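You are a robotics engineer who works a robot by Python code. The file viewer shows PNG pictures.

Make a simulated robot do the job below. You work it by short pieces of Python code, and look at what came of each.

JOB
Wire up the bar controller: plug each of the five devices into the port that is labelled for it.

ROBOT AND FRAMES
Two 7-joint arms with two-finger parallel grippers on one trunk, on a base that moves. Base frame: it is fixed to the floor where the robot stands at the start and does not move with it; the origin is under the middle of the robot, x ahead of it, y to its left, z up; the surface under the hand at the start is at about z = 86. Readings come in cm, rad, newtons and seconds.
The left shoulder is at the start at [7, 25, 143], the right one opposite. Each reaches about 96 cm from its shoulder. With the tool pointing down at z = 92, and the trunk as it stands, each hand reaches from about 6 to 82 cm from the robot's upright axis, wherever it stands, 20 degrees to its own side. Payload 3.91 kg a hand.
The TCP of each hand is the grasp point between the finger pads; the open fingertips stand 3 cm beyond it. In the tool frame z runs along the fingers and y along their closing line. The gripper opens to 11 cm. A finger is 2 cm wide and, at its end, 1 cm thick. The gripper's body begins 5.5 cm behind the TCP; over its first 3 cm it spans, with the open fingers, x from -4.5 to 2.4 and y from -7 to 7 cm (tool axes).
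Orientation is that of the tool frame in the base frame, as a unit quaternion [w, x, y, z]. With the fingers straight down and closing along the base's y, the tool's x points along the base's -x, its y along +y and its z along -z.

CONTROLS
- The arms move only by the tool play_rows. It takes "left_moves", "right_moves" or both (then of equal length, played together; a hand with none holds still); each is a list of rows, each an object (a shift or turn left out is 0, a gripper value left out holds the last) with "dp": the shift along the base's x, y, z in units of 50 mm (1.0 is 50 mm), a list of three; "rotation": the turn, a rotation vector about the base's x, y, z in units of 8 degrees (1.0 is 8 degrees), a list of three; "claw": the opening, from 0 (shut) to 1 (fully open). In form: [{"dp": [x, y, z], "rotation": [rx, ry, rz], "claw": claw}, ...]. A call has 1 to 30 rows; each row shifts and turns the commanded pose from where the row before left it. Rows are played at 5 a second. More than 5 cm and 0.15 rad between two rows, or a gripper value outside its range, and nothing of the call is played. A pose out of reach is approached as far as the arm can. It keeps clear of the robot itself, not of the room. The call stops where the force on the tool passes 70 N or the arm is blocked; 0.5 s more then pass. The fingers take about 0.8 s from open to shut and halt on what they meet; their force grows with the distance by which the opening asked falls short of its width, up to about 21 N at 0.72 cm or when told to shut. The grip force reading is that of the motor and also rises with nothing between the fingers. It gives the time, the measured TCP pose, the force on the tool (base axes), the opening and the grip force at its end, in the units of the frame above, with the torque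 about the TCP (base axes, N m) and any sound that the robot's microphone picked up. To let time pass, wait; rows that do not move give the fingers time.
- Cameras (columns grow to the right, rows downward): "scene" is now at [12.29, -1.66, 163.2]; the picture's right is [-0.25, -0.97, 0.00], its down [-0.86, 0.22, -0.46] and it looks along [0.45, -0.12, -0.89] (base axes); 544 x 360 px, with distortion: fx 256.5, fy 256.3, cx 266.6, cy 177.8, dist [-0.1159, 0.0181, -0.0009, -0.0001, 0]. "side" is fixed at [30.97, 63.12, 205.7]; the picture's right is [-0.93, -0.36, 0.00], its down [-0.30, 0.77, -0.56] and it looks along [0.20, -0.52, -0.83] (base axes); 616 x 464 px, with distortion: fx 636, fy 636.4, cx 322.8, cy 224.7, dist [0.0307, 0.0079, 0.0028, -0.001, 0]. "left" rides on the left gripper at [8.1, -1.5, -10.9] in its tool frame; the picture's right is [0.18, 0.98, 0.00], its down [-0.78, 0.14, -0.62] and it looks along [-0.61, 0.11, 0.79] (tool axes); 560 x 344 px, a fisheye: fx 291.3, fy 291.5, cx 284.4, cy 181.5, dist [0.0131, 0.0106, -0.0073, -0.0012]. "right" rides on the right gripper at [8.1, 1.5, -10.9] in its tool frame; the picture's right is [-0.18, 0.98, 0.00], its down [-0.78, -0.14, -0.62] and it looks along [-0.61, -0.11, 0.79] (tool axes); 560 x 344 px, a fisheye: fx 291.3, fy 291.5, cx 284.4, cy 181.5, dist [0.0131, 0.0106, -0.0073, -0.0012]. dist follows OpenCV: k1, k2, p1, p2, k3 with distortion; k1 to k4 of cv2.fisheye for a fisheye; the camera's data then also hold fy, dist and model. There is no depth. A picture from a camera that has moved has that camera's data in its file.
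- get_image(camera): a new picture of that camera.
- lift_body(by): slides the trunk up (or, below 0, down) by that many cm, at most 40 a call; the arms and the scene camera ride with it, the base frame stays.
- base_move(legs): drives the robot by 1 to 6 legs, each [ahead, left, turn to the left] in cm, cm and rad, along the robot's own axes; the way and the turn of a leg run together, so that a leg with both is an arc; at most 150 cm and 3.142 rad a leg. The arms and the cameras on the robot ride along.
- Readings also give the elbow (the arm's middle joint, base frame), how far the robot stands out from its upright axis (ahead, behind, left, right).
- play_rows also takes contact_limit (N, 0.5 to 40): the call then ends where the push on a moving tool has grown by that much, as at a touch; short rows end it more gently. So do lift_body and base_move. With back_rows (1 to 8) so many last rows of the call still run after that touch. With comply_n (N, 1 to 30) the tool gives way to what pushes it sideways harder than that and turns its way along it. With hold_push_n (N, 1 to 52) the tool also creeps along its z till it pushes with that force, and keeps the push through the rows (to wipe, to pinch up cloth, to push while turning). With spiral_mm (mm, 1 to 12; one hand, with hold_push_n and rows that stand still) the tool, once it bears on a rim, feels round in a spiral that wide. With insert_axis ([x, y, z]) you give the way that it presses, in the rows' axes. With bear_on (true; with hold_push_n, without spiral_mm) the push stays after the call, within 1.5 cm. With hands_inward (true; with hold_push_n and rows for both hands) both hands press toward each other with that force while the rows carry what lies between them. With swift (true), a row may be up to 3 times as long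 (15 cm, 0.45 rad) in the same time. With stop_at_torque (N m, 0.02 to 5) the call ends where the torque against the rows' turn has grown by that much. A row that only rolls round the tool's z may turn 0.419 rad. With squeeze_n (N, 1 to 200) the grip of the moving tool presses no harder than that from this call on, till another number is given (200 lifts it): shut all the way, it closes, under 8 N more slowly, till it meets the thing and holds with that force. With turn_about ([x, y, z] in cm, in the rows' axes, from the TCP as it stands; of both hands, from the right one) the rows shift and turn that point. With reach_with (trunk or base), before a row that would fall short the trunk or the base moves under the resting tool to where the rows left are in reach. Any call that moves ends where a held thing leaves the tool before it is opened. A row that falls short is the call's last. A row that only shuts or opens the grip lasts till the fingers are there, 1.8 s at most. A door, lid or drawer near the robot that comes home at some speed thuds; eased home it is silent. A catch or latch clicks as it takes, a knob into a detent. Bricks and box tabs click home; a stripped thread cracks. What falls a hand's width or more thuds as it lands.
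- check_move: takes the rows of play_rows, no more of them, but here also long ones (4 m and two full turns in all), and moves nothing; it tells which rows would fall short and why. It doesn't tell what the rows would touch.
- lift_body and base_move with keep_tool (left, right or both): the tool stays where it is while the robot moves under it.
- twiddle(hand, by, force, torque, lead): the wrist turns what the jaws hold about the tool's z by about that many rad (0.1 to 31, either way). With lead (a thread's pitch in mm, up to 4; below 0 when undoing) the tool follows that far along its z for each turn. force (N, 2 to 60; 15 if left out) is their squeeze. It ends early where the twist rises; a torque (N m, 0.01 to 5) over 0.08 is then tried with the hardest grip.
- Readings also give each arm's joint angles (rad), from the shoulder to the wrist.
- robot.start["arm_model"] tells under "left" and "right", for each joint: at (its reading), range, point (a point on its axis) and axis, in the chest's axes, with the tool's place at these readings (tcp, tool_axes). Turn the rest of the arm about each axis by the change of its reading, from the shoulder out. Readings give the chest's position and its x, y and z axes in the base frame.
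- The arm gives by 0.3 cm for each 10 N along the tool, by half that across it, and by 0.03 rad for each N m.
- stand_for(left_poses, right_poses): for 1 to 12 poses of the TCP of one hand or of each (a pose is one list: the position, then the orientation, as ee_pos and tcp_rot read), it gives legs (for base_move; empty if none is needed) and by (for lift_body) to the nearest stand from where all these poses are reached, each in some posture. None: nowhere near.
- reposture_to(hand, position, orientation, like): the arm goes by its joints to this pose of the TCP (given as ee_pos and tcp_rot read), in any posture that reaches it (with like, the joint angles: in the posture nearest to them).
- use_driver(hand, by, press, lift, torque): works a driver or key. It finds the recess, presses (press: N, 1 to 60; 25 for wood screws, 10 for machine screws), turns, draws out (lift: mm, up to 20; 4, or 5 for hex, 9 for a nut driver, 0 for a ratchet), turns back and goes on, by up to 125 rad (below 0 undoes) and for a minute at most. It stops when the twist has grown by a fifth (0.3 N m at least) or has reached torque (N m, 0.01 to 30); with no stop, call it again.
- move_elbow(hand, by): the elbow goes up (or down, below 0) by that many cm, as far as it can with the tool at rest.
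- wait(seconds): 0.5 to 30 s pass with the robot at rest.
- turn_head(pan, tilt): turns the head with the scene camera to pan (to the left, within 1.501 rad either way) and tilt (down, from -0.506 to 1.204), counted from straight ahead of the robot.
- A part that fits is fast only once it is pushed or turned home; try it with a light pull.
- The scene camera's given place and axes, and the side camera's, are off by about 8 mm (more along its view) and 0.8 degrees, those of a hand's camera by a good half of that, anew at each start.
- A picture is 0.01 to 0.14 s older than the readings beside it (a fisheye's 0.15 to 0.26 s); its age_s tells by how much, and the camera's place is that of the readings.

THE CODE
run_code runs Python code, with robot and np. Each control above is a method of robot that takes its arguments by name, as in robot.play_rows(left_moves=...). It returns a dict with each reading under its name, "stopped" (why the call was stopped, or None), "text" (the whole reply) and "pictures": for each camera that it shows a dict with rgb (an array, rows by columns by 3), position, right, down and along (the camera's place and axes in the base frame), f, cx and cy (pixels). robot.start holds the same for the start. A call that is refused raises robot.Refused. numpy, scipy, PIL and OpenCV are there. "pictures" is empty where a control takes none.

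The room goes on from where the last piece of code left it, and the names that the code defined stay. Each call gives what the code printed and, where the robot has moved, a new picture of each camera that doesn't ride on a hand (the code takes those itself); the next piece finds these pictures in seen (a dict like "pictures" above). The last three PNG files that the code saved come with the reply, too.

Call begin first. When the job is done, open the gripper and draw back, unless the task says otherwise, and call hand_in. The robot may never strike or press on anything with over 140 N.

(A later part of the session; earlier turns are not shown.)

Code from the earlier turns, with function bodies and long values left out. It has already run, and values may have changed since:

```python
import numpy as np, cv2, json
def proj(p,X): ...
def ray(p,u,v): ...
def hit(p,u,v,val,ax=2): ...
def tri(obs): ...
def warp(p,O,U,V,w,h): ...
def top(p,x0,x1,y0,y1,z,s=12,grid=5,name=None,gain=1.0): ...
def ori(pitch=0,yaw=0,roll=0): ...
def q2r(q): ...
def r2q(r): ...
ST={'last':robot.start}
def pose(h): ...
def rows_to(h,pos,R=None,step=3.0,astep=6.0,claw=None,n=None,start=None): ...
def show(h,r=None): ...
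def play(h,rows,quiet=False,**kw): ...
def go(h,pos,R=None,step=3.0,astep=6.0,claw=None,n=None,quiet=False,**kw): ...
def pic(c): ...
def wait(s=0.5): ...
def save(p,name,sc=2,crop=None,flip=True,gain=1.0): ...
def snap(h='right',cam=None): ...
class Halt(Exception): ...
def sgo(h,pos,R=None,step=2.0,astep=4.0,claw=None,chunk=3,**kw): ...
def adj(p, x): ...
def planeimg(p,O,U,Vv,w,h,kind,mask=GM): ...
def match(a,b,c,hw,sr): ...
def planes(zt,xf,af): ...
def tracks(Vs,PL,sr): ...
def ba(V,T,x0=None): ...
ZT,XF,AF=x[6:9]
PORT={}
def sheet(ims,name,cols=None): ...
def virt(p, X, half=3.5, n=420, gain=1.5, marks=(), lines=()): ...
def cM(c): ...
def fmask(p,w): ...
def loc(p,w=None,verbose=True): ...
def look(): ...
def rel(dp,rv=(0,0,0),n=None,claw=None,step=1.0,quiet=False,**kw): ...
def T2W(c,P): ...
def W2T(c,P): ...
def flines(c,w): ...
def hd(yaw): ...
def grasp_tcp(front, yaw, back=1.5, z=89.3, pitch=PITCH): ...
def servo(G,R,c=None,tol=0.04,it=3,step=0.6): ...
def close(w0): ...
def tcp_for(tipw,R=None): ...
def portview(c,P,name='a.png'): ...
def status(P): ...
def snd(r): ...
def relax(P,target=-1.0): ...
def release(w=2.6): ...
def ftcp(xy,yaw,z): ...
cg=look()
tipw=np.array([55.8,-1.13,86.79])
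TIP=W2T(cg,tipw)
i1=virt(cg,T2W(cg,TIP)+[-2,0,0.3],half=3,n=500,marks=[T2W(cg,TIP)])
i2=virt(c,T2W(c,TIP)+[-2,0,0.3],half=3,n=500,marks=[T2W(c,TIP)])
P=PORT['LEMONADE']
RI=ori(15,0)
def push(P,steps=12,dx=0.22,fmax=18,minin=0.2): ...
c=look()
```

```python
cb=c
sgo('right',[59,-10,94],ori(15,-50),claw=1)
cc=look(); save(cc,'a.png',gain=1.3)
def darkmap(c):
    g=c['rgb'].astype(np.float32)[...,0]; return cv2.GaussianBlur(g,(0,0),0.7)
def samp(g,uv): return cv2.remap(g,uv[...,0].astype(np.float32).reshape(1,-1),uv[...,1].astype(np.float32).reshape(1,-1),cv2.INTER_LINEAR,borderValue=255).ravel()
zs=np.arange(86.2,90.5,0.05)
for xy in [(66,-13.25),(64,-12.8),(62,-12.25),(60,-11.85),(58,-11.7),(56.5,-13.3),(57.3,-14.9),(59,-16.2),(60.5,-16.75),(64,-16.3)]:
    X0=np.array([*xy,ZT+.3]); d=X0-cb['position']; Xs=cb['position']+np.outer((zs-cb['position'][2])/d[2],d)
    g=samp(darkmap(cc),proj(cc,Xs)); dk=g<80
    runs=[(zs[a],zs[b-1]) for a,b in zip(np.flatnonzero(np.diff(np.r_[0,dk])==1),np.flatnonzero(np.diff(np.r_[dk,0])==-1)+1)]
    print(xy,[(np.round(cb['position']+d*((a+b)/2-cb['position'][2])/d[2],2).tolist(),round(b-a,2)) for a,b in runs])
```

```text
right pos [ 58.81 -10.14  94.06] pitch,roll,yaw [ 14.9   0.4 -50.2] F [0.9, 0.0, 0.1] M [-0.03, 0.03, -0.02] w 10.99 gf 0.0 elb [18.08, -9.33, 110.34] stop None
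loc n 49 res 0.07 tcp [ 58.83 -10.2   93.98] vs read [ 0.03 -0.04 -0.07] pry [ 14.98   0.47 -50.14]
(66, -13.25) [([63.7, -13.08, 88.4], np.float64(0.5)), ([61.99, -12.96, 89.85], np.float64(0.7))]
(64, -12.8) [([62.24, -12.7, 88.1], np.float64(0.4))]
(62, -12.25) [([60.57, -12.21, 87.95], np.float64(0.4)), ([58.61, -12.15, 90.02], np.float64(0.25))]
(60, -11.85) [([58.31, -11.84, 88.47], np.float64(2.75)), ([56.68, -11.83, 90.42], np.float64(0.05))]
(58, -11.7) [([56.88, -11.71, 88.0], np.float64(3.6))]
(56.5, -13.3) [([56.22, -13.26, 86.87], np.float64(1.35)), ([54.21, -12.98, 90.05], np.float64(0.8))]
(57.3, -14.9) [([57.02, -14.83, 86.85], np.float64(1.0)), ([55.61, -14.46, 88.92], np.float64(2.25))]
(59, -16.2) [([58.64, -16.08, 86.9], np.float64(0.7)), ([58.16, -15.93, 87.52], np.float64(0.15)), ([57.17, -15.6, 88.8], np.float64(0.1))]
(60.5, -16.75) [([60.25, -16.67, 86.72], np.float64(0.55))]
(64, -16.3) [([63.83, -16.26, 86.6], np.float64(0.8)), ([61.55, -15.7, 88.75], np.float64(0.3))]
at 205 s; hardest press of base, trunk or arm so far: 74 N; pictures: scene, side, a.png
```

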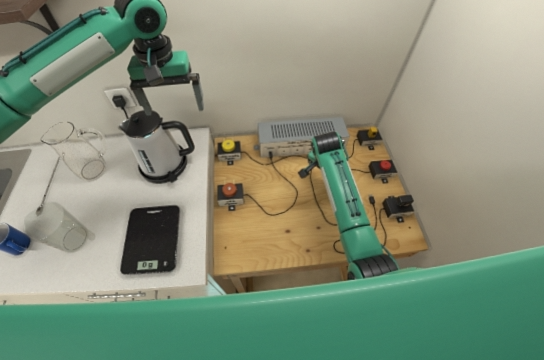

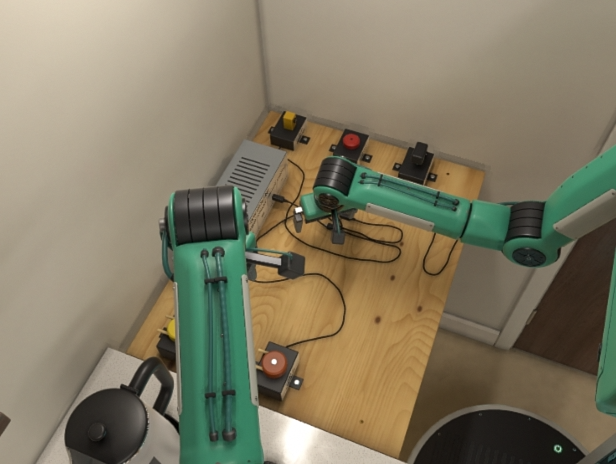

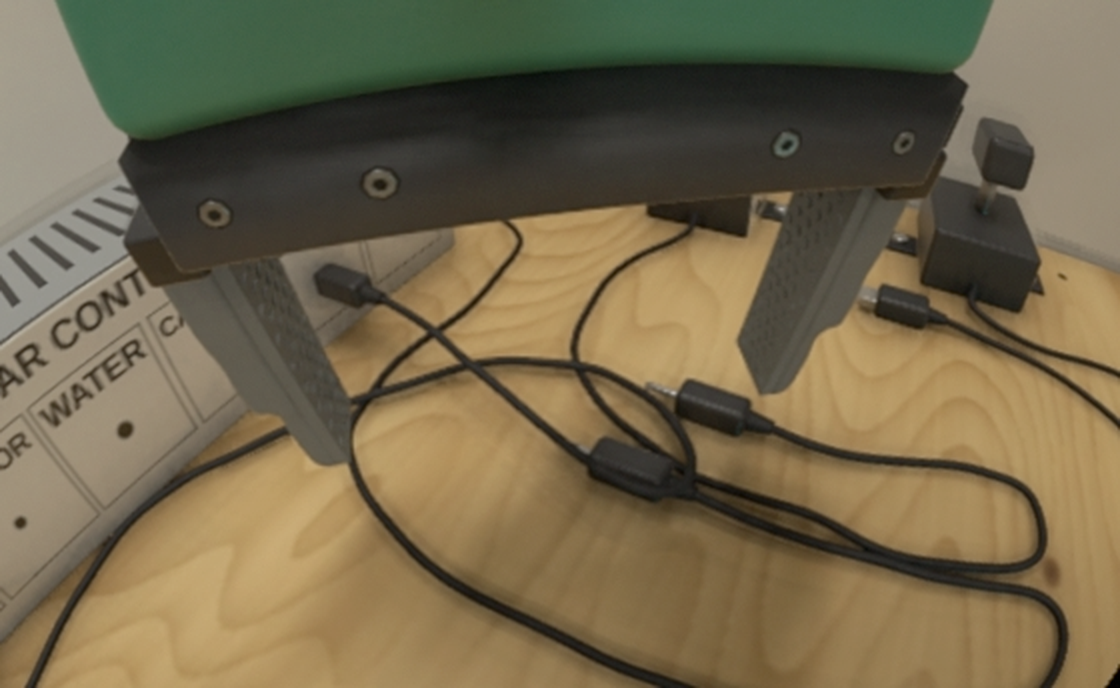

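```python
sgo('right',[60.9,-12.3,93.5],ori(6,-14),claw=0.16)
c=servo([60.9,-12.28,92.0],ori(6,-14),it=1)
i1=virt(c,[60.5,-12.5,87.8],half=4,n=500)
c=servo([60.9,-12.28,90.35],ori(6,-14),c,it=1)
i2=virt(c,[60.5,-12.5,87.8],half=4,n=500)
play('right',[{'claw':0.1},{'claw':0.05},{'claw':0.012},{'claw':0.012},{'claw':0.012}]); c=look()
i3=virt(c,[60.5,-12.5,87.8],half=4,n=500)
sheet([i1,i2,i3],'a.png')
```

```text
right pos [ 61.07 -12.4   93.51] pitch,roll,yaw [  6.3  -0.2 -13.9] F [-0.6, -1.6, 0.2] M [0.01, 0.03, -0.02] w 1.8 gf 0.0 elb [21.32, -14.35, 112.51] stop None
loc n 46 res 0.08 tcp [ 61.03 -12.38  93.52] vs read [-0.02  0.03  0.02] pry [  6.18  -0.24 -14.1 ]
loc n 45 res 0.07 tcp [ 60.91 -12.4   91.95] vs read [-0.03 -0.05  0.02] pry [  5.96   0.21 -14.13]
loc n 41 res 0.08 tcp [ 61.   -12.25  90.34] vs read [ 0.01  0.06 -0.03] pry [  5.92  -0.07 -13.84]
right pos [ 61.01 -12.32  90.34] pitch,roll,yaw [  5.9  -0.1 -13.8] F [0.5, 0.6, -0.6] M [0.0, 0.0, -0.01] w 0.28 gf 20.9 elb [21.85, -14.15, 112.68] stop None
loc n 40 res 0.08 tcp [ 61.02 -12.26  90.32] vs read [ 0.01  0.06 -0.02] pry [  5.79  -0.15 -13.85]
at 214 s; hardest press of base, trunk or arm so far: 74 N; pictures: scene, side, a.png
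```

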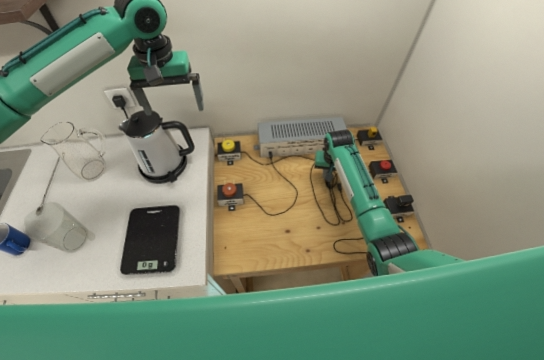

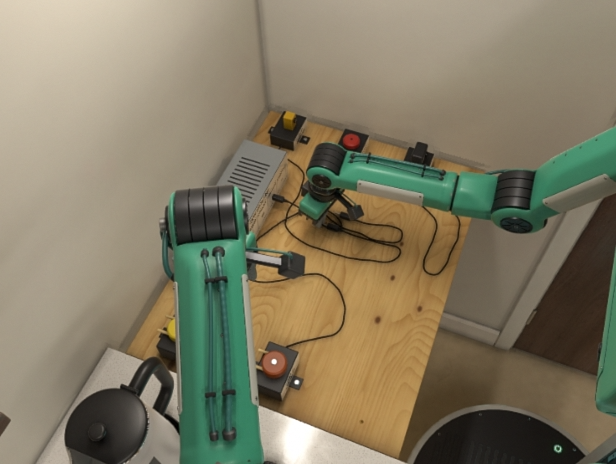

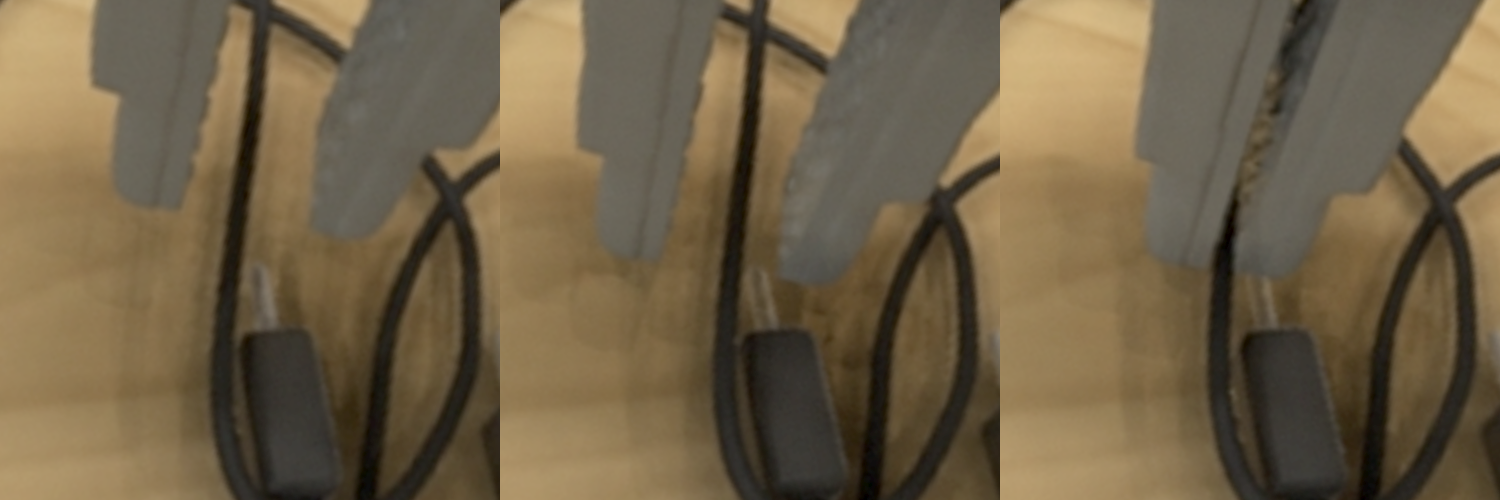

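```python
rel([0.4,0,3.0],step=0.5,contact_limit=5); c=look(); i1=virt(c,[59.5,-12.5,87.8],half=6,n=500)
rel([0.9,3.0,0.3],(0,0,-18),step=0.5,contact_limit=5); c=look(); i2=virt(c,[59.5,-11,87.8],half=7,n=500)
rel([2.0,2.6,-0.3],(0,0,-24),step=0.5,contact_limit=5); c=look(); i3=virt(c,[60.5,-9,87.8],half=8,n=500)
sheet([i1,i2,i3],'a.png'); save(c,'b.png',gain=1.3)
```

```text
right pos [ 61.3  -12.13  93.5 ] pitch,roll,yaw [  5.8  -0.2 -13.9] F [-0.6, -0.6, 0.5] M [-0.03, 0.03, 0.0] w 0.28 gf 21.0 elb [22.23, -14.95, 112.73] stop None
loc n 53 res 0.08 tcp [ 61.34 -12.18  93.41] vs read [ 0.06 -0.04 -0.06] pry [  5.79  -0.15 -13.86]
right pos [62.18 -9.13 93.65] pitch,roll,yaw [  5.9  -0.2 -31.8] F [1.6, -0.9, -0.3] M [-0.04, -0.04, -0.01] w 0.28 gf 20.9 elb [23.32, -10.95, 112.87] stop None
loc n 50 res 0.06 tcp [62.2  -9.16 93.58] vs read [ 0.02 -0.04 -0.07] pry [  5.88  -0.24 -31.83]
right pos [64.38 -6.53 93.35] pitch,roll,yaw [  5.9  -0.1 -55.9] F [1.4, -1.7, -1.1] M [-0.05, -0.03, 0.02] w 0.28 gf 21.3 elb [25.55, -7.29, 114.54] stop None
loc n 54 res 0.11 tcp [64.33 -6.53 93.43] vs read [-0.07 -0.01  0.04] pry [  5.95  -0.07 -55.89]
at 221 s; hardest press of base, trunk or arm so far: 74 N; pictures: scene, side, a.png, b.png
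```

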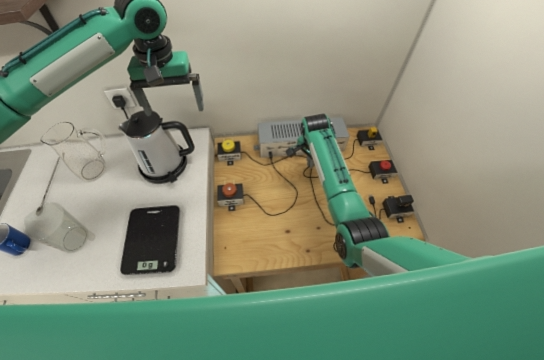

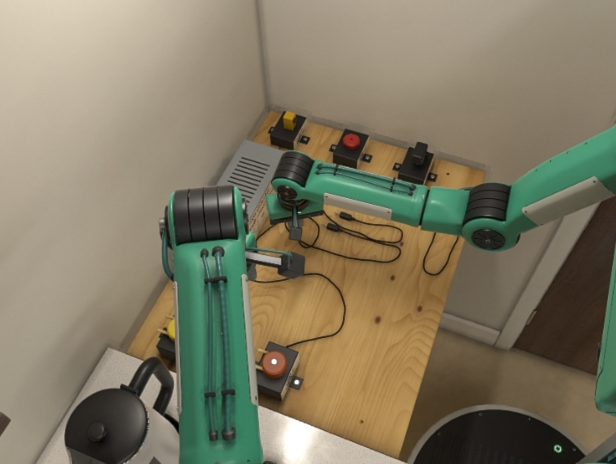

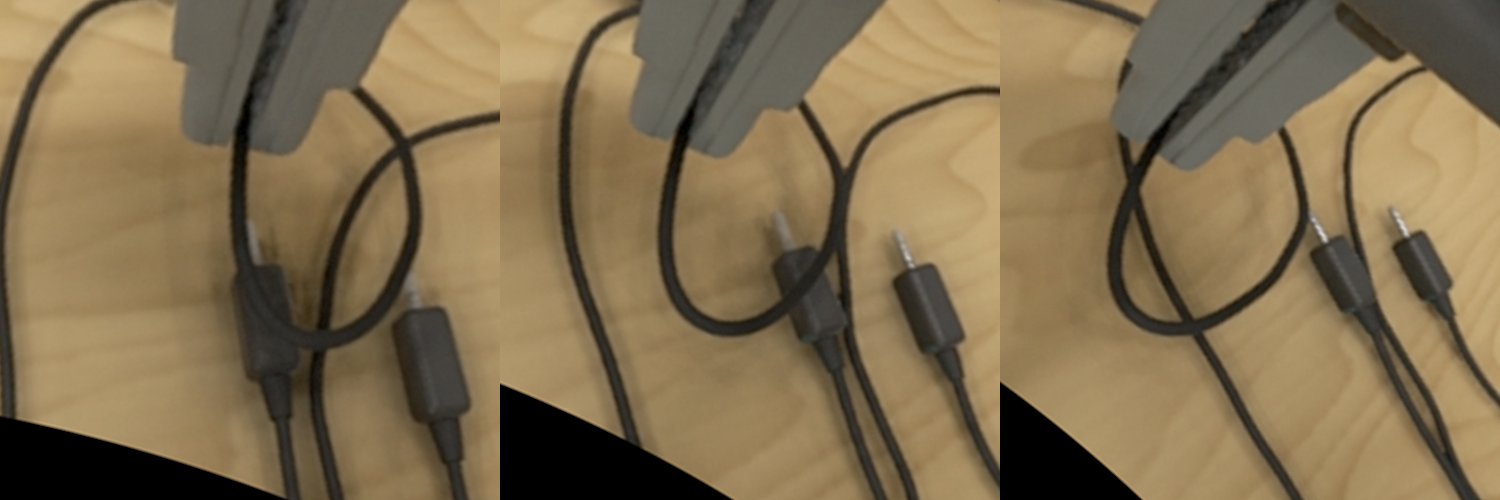

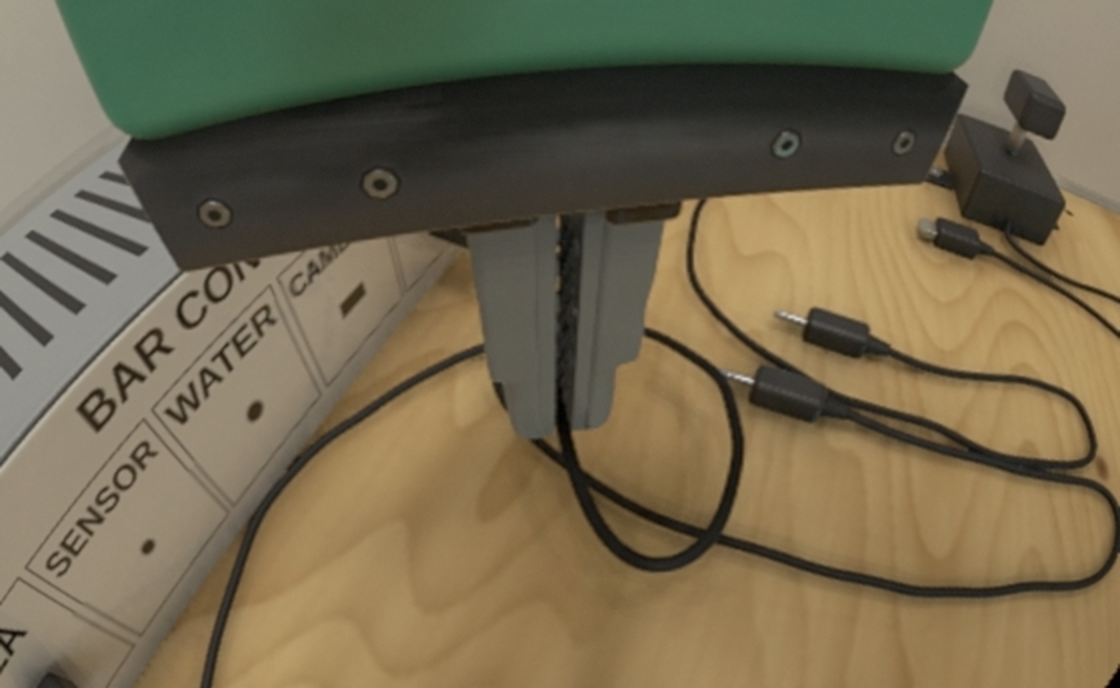

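```python
rel([1.0,-0.2,-2.2],(0,0,-10),step=0.4,contact_limit=5)
play('right',[{'claw':0.06},{'claw':0.1},{'claw':0.14},{'claw':0.14}])
rel([-0.5,0,4],step=0.7)
sgo('right',[57,-12,95],ori(12,0),claw=1)
c=look(); save(c,'a.png',gain=1.3)
top(c,50,70,-22,-2,ZT+0.3,s=48,grid=2,name='b.png',gain=1.5)
```

```text
right pos [64.99 -6.68 91.38] pitch,roll,yaw [  6.4  -0.1 -65.6] F [0.3, 0.7, -0.7] M [-0.02, -0.01, -0.01] w 0.28 gf 21.0 elb [27.18, -6.74, 115.42] stop None
right pos [65.04 -6.68 91.34] pitch,roll,yaw [  6.4  -0.1 -65.6] F [0.5, 0.3, -1.1] M [0.04, -0.03, -0.01] w 1.59 gf 0.1 elb [27.08, -6.83, 115.28] stop None
right pos [64.84 -6.83 95.31] pitch,roll,yaw [  6.4  -0.1 -65.6] F [0.7, 0.0, 0.6] M [-0.02, 0.01, 0.02] w 1.59 gf 0.1 elb [26.29, -6.51, 114.94] stop None
right pos [ 56.84 -11.6   94.94] pitch,roll,yaw [11.5  0.2  0.1] F [0.3, 0.3, 0.7] M [0.02, 0.0, -0.01] w 10.98 gf 0.1 elb [16.52, -17.54, 110.79] stop None
loc n 44 res 0.06 tcp [ 56.94 -11.69  94.95] vs read [ 0.08 -0.05 -0.02] pry [11.49  0.12 -0.02]
at 231 s; hardest press of base, trunk or arm so far: 74 N; pictures: scene, side, a.png, b.png
```

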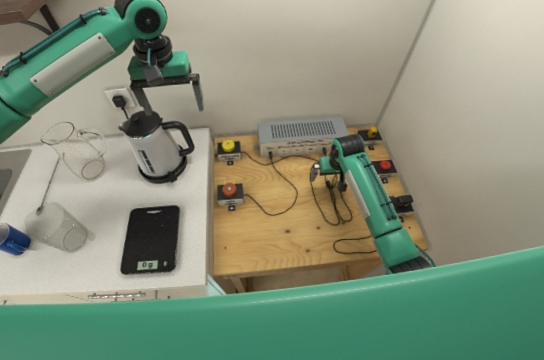

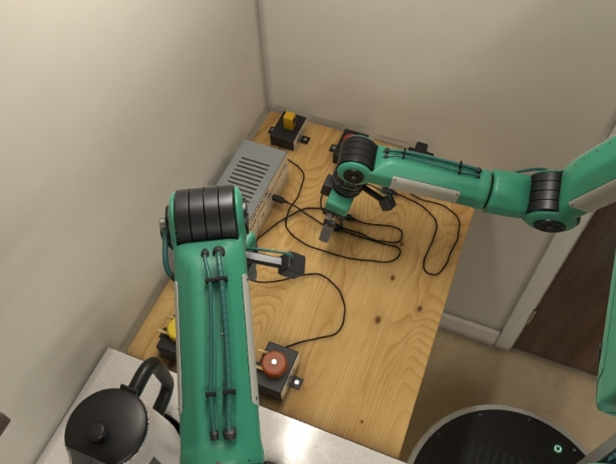

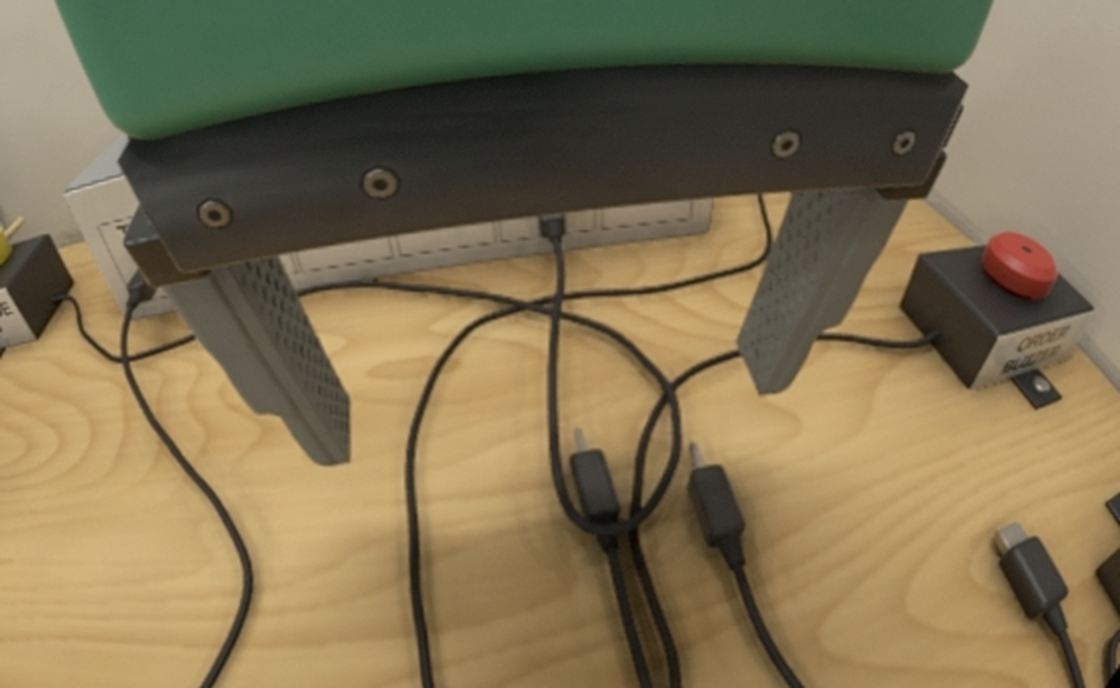

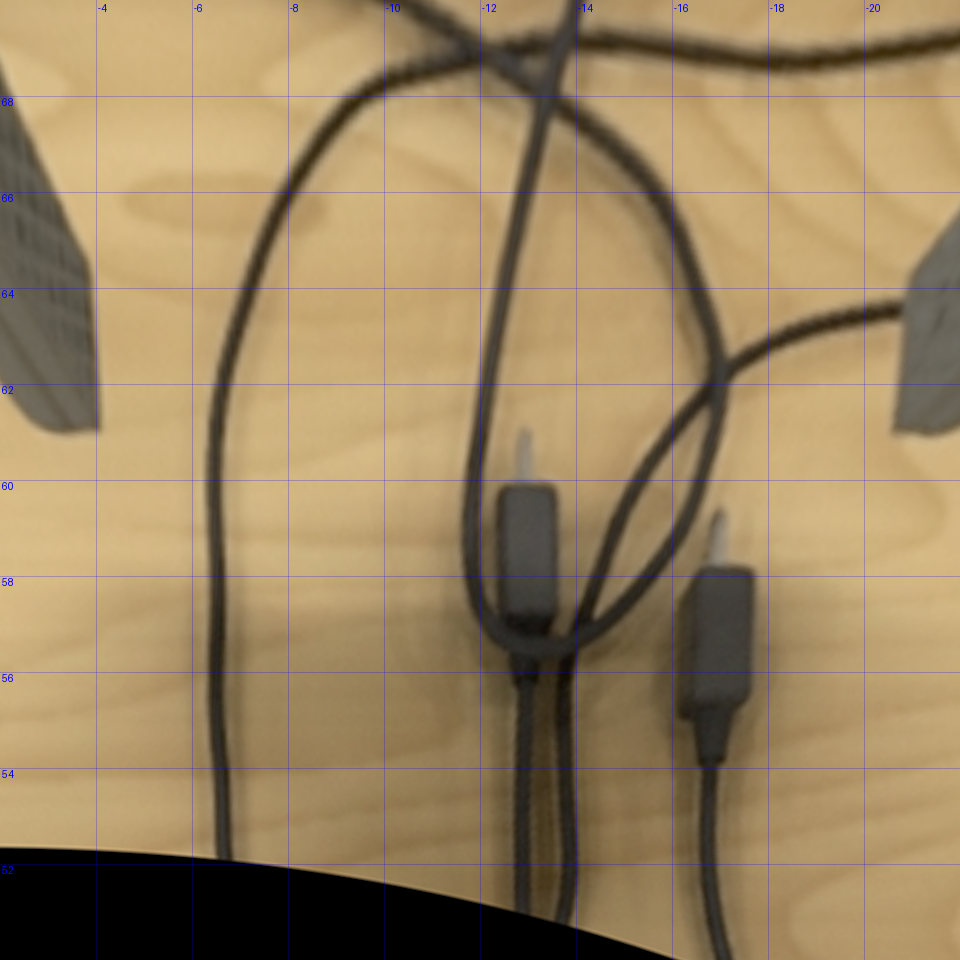

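```python
Gs=np.array([58.85,-12.58,89.58]); Rs=ori(6,0)
sgo('right',Gs+[0,0,3],Rs,claw=0.21); rel([0,0,0],n=2,quiet=True)
c=servo(Gs+[0,0,1.8],Rs,it=2,tol=0.08)
i1=virt(c,[58.5,-12.8,87.4],half=3.5,n=500)
rel(Gs-c['tcp'],step=0.3,contact_limit=4); c=look()
i2=virt(c,[58.5,-12.8,87.4],half=3.5,n=500)
rel([0,-0.25,0],n=2,claw=0.17,quiet=True)
play('right',[{'claw':0.15},{'claw':0.13},{'claw':0.11},{'claw':0.09},{'claw':0.08},{'claw':0.08}]); c=look()
i3=virt(c,[58.5,-12.8,87.4],half=3.5,n=500)
sheet([i1,i2,i3],'a.png')
```

```text
right pos [ 58.88 -12.67  92.45] pitch,roll,yaw [ 6.1  0.  -0. ] F [-0.1, -0.9, -0.3] M [0.05, -0.01, 0.0] w 2.39 gf 0.1 elb [19.65, -17.11, 111.97] stop None
loc n 47 res 0.07 tcp [ 58.88 -12.75  92.41] vs read [-0.03 -0.08 -0.04] pry [ 6.12 -0.03 -0.04]
loc n 43 res 0.07 tcp [ 58.83 -12.73  91.38] vs read [ 0.1  -0.08 -0.03] pry [ 6.06 -0.07 -0.06]
loc n 45 res 0.08 tcp [ 58.95 -12.51  91.39] vs read [ 0.07  0.05 -0.01] pry [ 6.06 -0.04 -0.04]
right pos [ 58.78 -12.48  89.59] pitch,roll,yaw [ 6.1  0.  -0. ] F [0.5, 0.0, -0.4] M [-0.03, 0.0, 0.0] w 2.39 gf 0.1 elb [19.54, -16.72, 111.99] stop None
loc n 28 res 0.08 tcp [ 58.86 -12.51  89.6 ] vs read [ 0.07 -0.04 -0.01] pry [ 6.08 -0.07 -0.06]
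right pos [ 58.98 -12.67  89.65] pitch,roll,yaw [ 5.8  0.  -0. ] F [0.3, -0.2, 2.3] M [-0.07, 0.0, -0.01] w 1.22 gf 10.9 elb [19.93, -16.63, 111.99] stop None
loc n 27 res 0.06 tcp [ 58.97 -12.8   89.71] vs read [-0.02 -0.13  0.06] pry [ 5.85 -0.16 -0.01]
at 242 s; hardest press of base, trunk or arm so far: 74 N; pictures: scene, side, a.png
```

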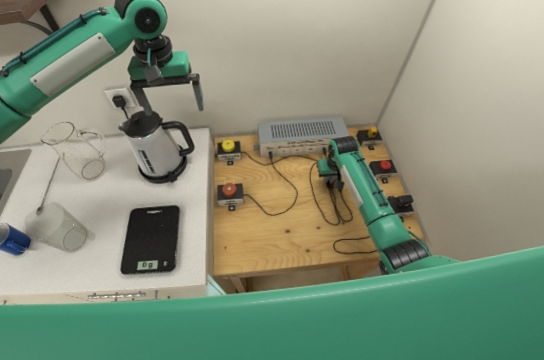

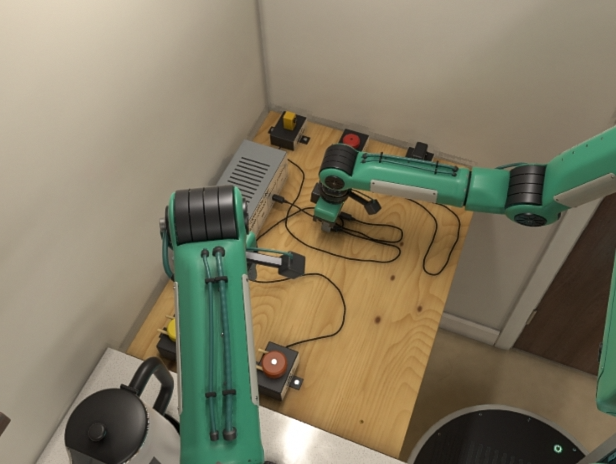

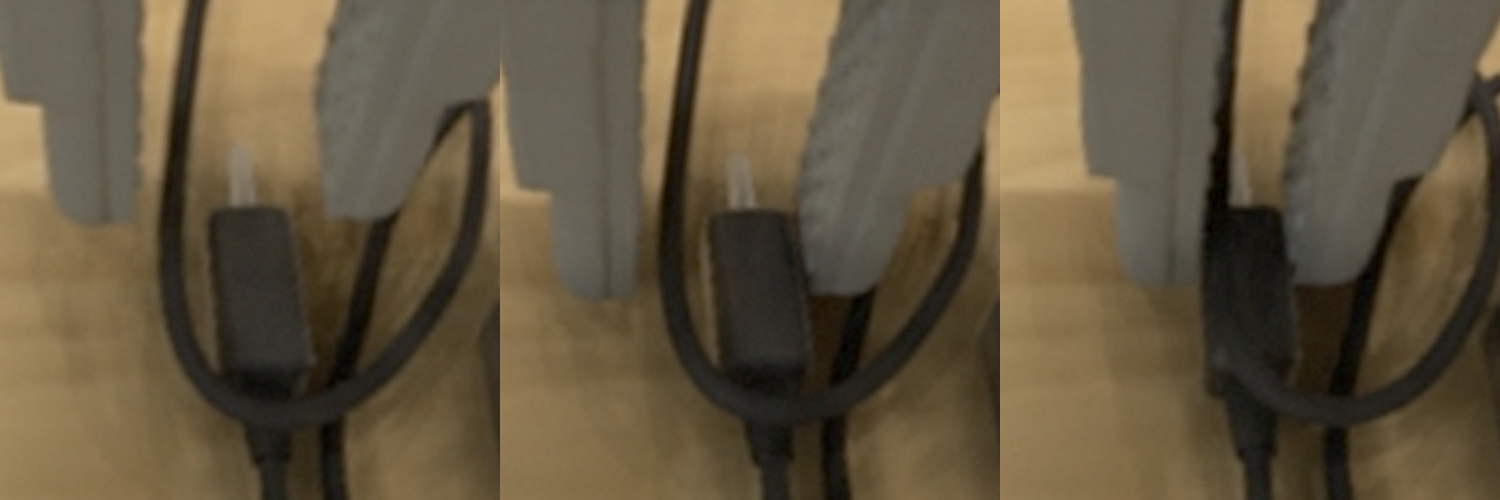

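```python
rel([0,0,0.3],n=2,quiet=True)
rel([-0.3,3.3,0],step=0.4,contact_limit=5); c=look()
i1=virt(c,[58.5,-11,87.4],half=5,n=500)
rel([0,0,89.72-c['tcp'][2]],n=3,contact_limit=4)
release(2.0); c=look()
i2=virt(c,[58.5,-11,87.4],half=5,n=500)
rel([0,0,4],step=0.5); c=look()
i3=virt(c,[58.5,-11,87.4],half=5,n=500)
sheet([i1,i2,i3],'a.png')
```

```text
right pos [58.68 -9.48 90.01] pitch,roll,yaw [ 5.8  0.  -0. ] F [0.3, -0.1, 0.3] M [0.01, 0.02, -0.01] w 1.22 gf 10.7 elb [19.7, -15.24, 111.8] stop None
loc n 37 res 0.08 tcp [58.65 -9.42 89.91] vs read [-0.03  0.03 -0.08] pry [ 5.81 -0.12 -0.  ]
right pos [58.67 -9.39 89.82] pitch,roll,yaw [ 5.8  0.  -0. ] F [1.3, -0.4, 0.2] M [0.02, -0.03, 0.0] w 1.22 gf 10.8 elb [19.88, -15.16, 111.74] stop None
right pos [58.65 -9.39 89.8 ] pitch,roll,yaw [ 5.7 -0.2 -0. ] F [0.6, 0.6, 0.6] M [-0.02, 0.0, 0.05] w 2.0 gf 0.1 elb [19.88, -15.16, 111.74] stop None
loc n 35 res 0.1 tcp [58.58 -9.48 89.7 ] vs read [-0.06 -0.08 -0.1 ] pry [ 5.72 -0.18 -0.01]
right pos [58.58 -9.46 93.79] pitch,roll,yaw [ 5.7 -0.1 -0. ] F [-0.9, -0.7, 1.0] M [-0.02, 0.01, 0.02] w 2.0 gf 0.1 elb [19.53, -15.86, 111.74] stop None
loc n 64 res 0.06 tcp [58.54 -9.44 93.75] vs read [-0.03  0.02  0.  ] pry [ 5.75 -0.16  0.01]
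at 251 s; hardest press of base, trunk or arm so far: 74 N; pictures: scene, side, a.png
```

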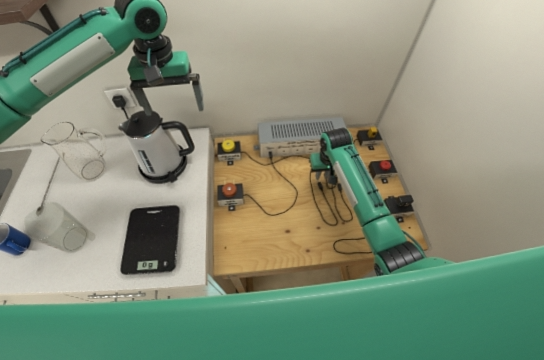

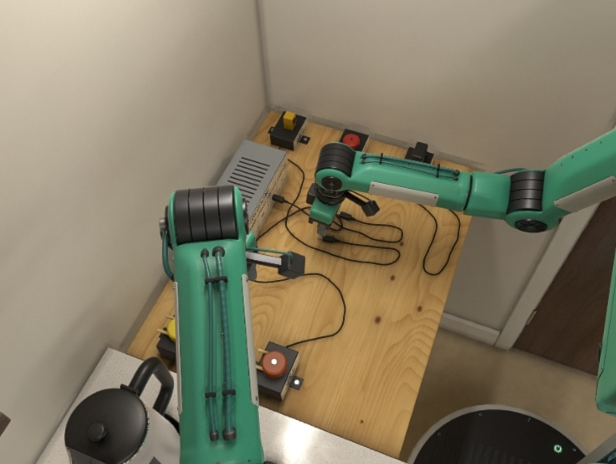

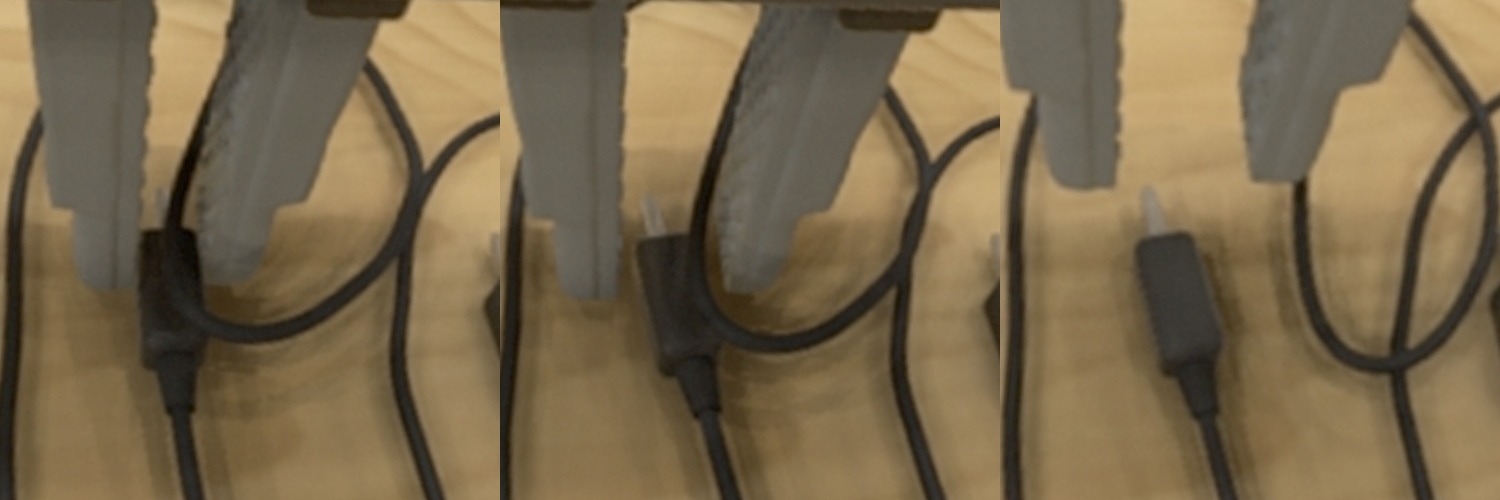

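```python
sgo('right',[57,-10,93],ori(15,8),claw=0.5)
c=look()
top(c,53.5,62.5,-14,-5,86.79,s=100,grid=1,name='a.png',gain=1.5)
```

```text
right pos [57.05 -9.94 92.85] pitch,roll,yaw [15.1  0.3  7.9] F [0.1, -0.7, 0.0] M [0.0, 0.01, -0.02] w 5.5 gf 0.0 elb [15.26, -17.84, 110.47] stop None
loc n 58 res 0.06 tcp [57.06 -9.93 92.89] vs read [0.01 0.02 0.03] pry [15.02  0.39  7.93]
at 253 s; hardest press of base, trunk or arm so far: 74 N; pictures: scene, side, a.png
```

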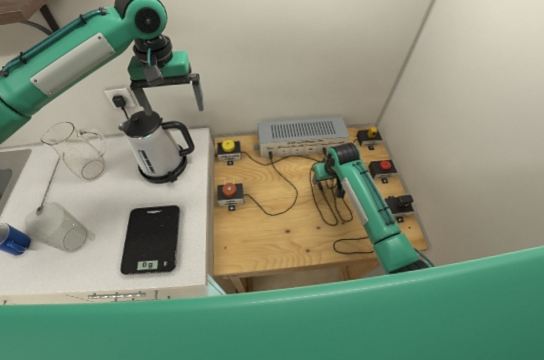

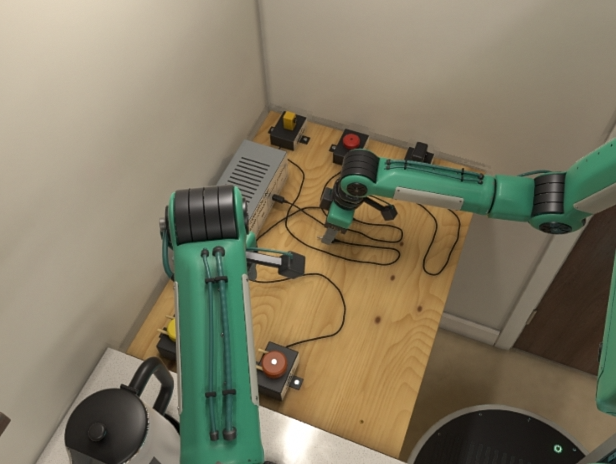

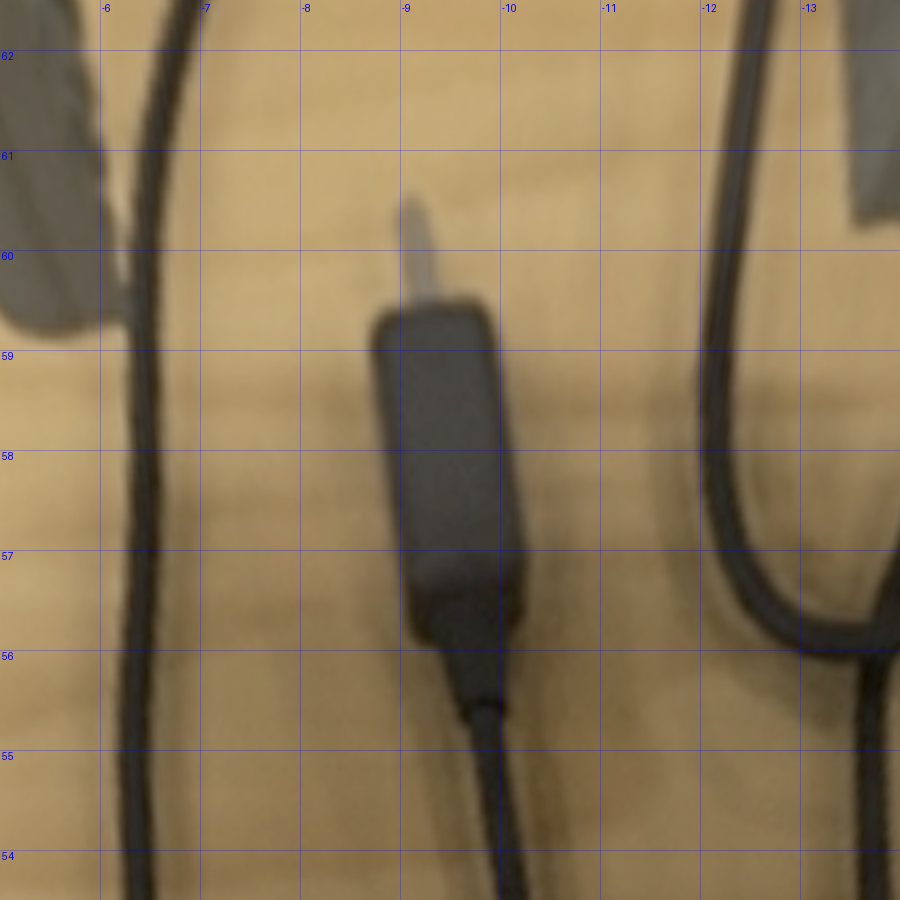

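```python
def pick(tip,yaw,pin,w=2.1,z=89.27,back=1.5,name='a.png'):
    global TIP,cg
    tip=np.array(tip,float); G=grasp_tcp(tip-hd(yaw)*pin,yaw,back=back,z=z); R=ori(15,yaw)
    sgo('right',G+[0,0,3],R,claw=w/11); rel([0,0,0],n=3,quiet=True)
    c=servo(G+[0,0,1.7],R,it=2,tol=0.08)
    r=rel(G-c['tcp'],step=0.3,contact_limit=4,quiet=True); c=look()
    mid=tip-hd(yaw)*(pin+1)+[0,0,.3]
    i1=virt(c,mid,half=3,n=500,marks=[tip])
    if r['stopped']: i1.save(name); raise Halt('touch on the way down')
    close(w); cg=look(); TIP=W2T(cg,tip); print('TIP',TIP); TIP[1]=0.05
    i2=virt(cg,mid,half=3,n=500,marks=[T2W(cg,TIP)])
    rel([0,0,3.2],contact_limit=6); c=look()
    i3=virt(c,T2W(c,W2T(cg,mid)),half=3,n=500,marks=[T2W(c,TIP)])
    sheet([i1,i2,i3],name)
pick([60.48,-9.11,86.79],8.1,1.55)
```

```text
right pos [56.64 -9.74 92.39] pitch,roll,yaw [14.9 -0.2  8.4] F [0.0, -0.4, 0.3] M [-0.02, 0.01, -0.01] w 2.12 gf 0.1 elb [15.2, -17.63, 110.51] stop None
loc n 57 res 0.06 tcp [56.69 -9.68 92.32] vs read [ 0.05  0.06 -0.08] pry [14.87 -0.11  8.43]
loc n 55 res 0.06 tcp [56.68 -9.63 90.99] vs read [ 0.02 -0.02 -0.02] pry [15.31 -0.23  7.92]
loc n 48 res 0.08 tcp [56.68 -9.65 89.42] vs read [ 0.07 -0.05  0.  ] pry [15.27 -0.23  7.91]
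right pos [56.62 -9.58 89.37] pitch,roll,yaw [15.2  0.1  7.9] F [0.0, 0.1, -0.1] M [-0.01, 0.01, 0.01] w 1.17 gf 19.2 elb [14.93, -17.01, 110.39] stop None
loc n 50 res 0.07 tcp [56.69 -9.62 89.36] vs read [ 0.07 -0.04 -0.01] pry [15.16  0.09  7.93]
TIP [-3.02 -0.02  3.48]
right pos [56.67 -9.69 92.52] pitch,roll,yaw [15.2  0.1  7.9] F [0.6, 1.2, 0.8] M [-0.02, -0.04, -0.03] w 1.17 gf 18.6 elb [15.27, -17.66, 110.36] stop None
loc n 63 res 0.06 tcp [56.71 -9.63 92.51] vs read [ 0.01  0.09 -0.  ] pry [15.18  0.08  7.92]
at 264 s; hardest press of base, trunk or arm so far: 74 N; pictures: scene, side, a.png
```

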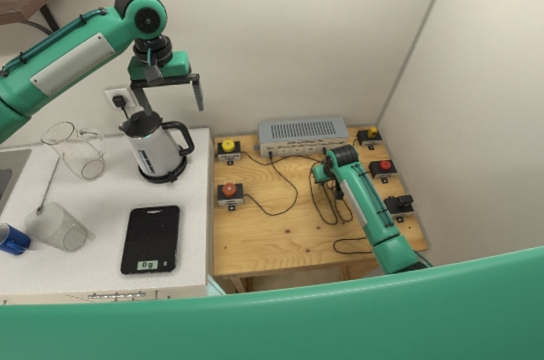

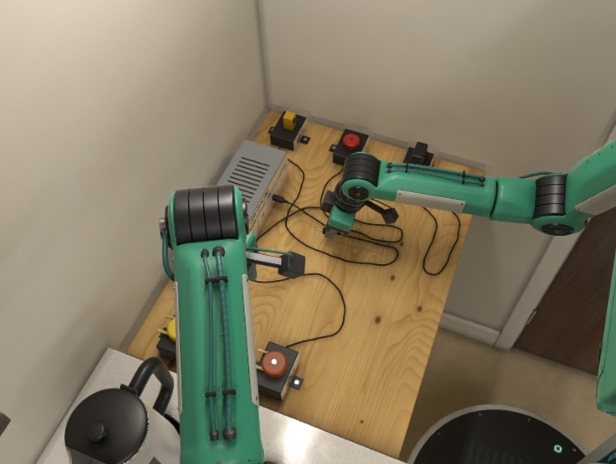

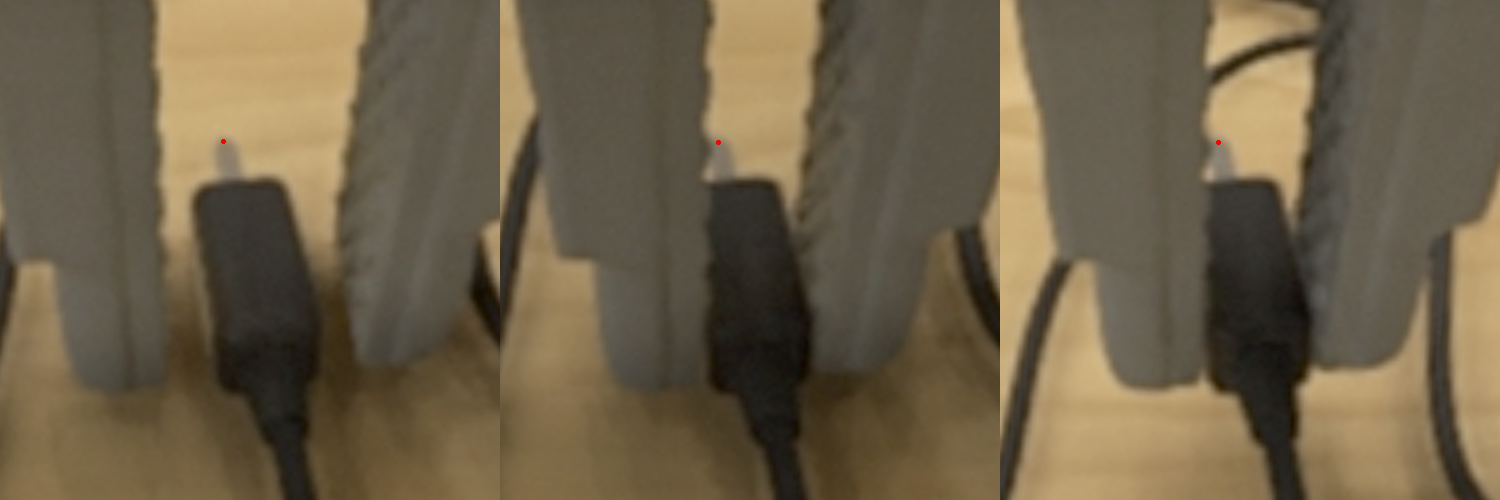

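```python
P=PORT['SENSOR']; RI=ori(15.15,0)
sgo('right',tcp_for([67,-3,90.8]),RI,step=1.2)
sgo('right',tcp_for(P+[-2.0,0,0.5]),RI,step=1.2)
c=servo(tcp_for(P+[-0.35,-0.02,0.04]),RI,it=3)
print('tip',T2W(c,TIP)-P); show('right'); portview(c,P,'b.png'); save(c,'c.png',gain=1.3)
```

```text
right pos [63.32 -2.98 93.42] pitch,roll,yaw [15.5 -0.2 -0. ] F [0.6, -0.2, 0.1] M [0.01, -0.02, 0.03] w 1.17 gf 18.3 elb [21.71, -11.94, 112.35] stop None
right pos [67.34  2.17 92.8 ] pitch,roll,yaw [14.9  0.1  0.1] F [-0.4, 0.2, 0.1] M [0.01, 0.03, -0.01] w 1.17 gf 18.8 elb [26.24, -7.92, 114.93] stop None
loc n 26 res 0.12 tcp [67.35  2.1  92.64] vs read [ 0.02 -0.05 -0.14] pry [14.88  0.09  0.06]
loc n 15 res 0.09 tcp [69.02  2.15 92.17] vs read [ 0.05  0.02 -0.02] pry [14.99  0.04  0.06]
loc n 18 res 0.11 tcp [69.06  2.19 92.15] vs read [ 0.06  0.08 -0.03] pry [14.95  0.02  0.05]
loc n 16 res 0.08 tcp [69.17  2.16 92.14] vs read [ 0.08  0.02 -0.07] pry [15.33 -0.01 -0.45]
tip [-0.26 -0.01  0.03]
right pos [69.09  2.14 92.21] pitch,roll,yaw [15.4  0.  -0.3] F [-0.8, -0.4, -0.2] M [0.02, 0.02, -0.01] w 1.17 gf 17.8 elb [27.93, -7.09, 116.24] stop None
at 273 s; hardest press of base, trunk or arm so far: 74 N; pictures: scene, side, b.png, c.png
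```

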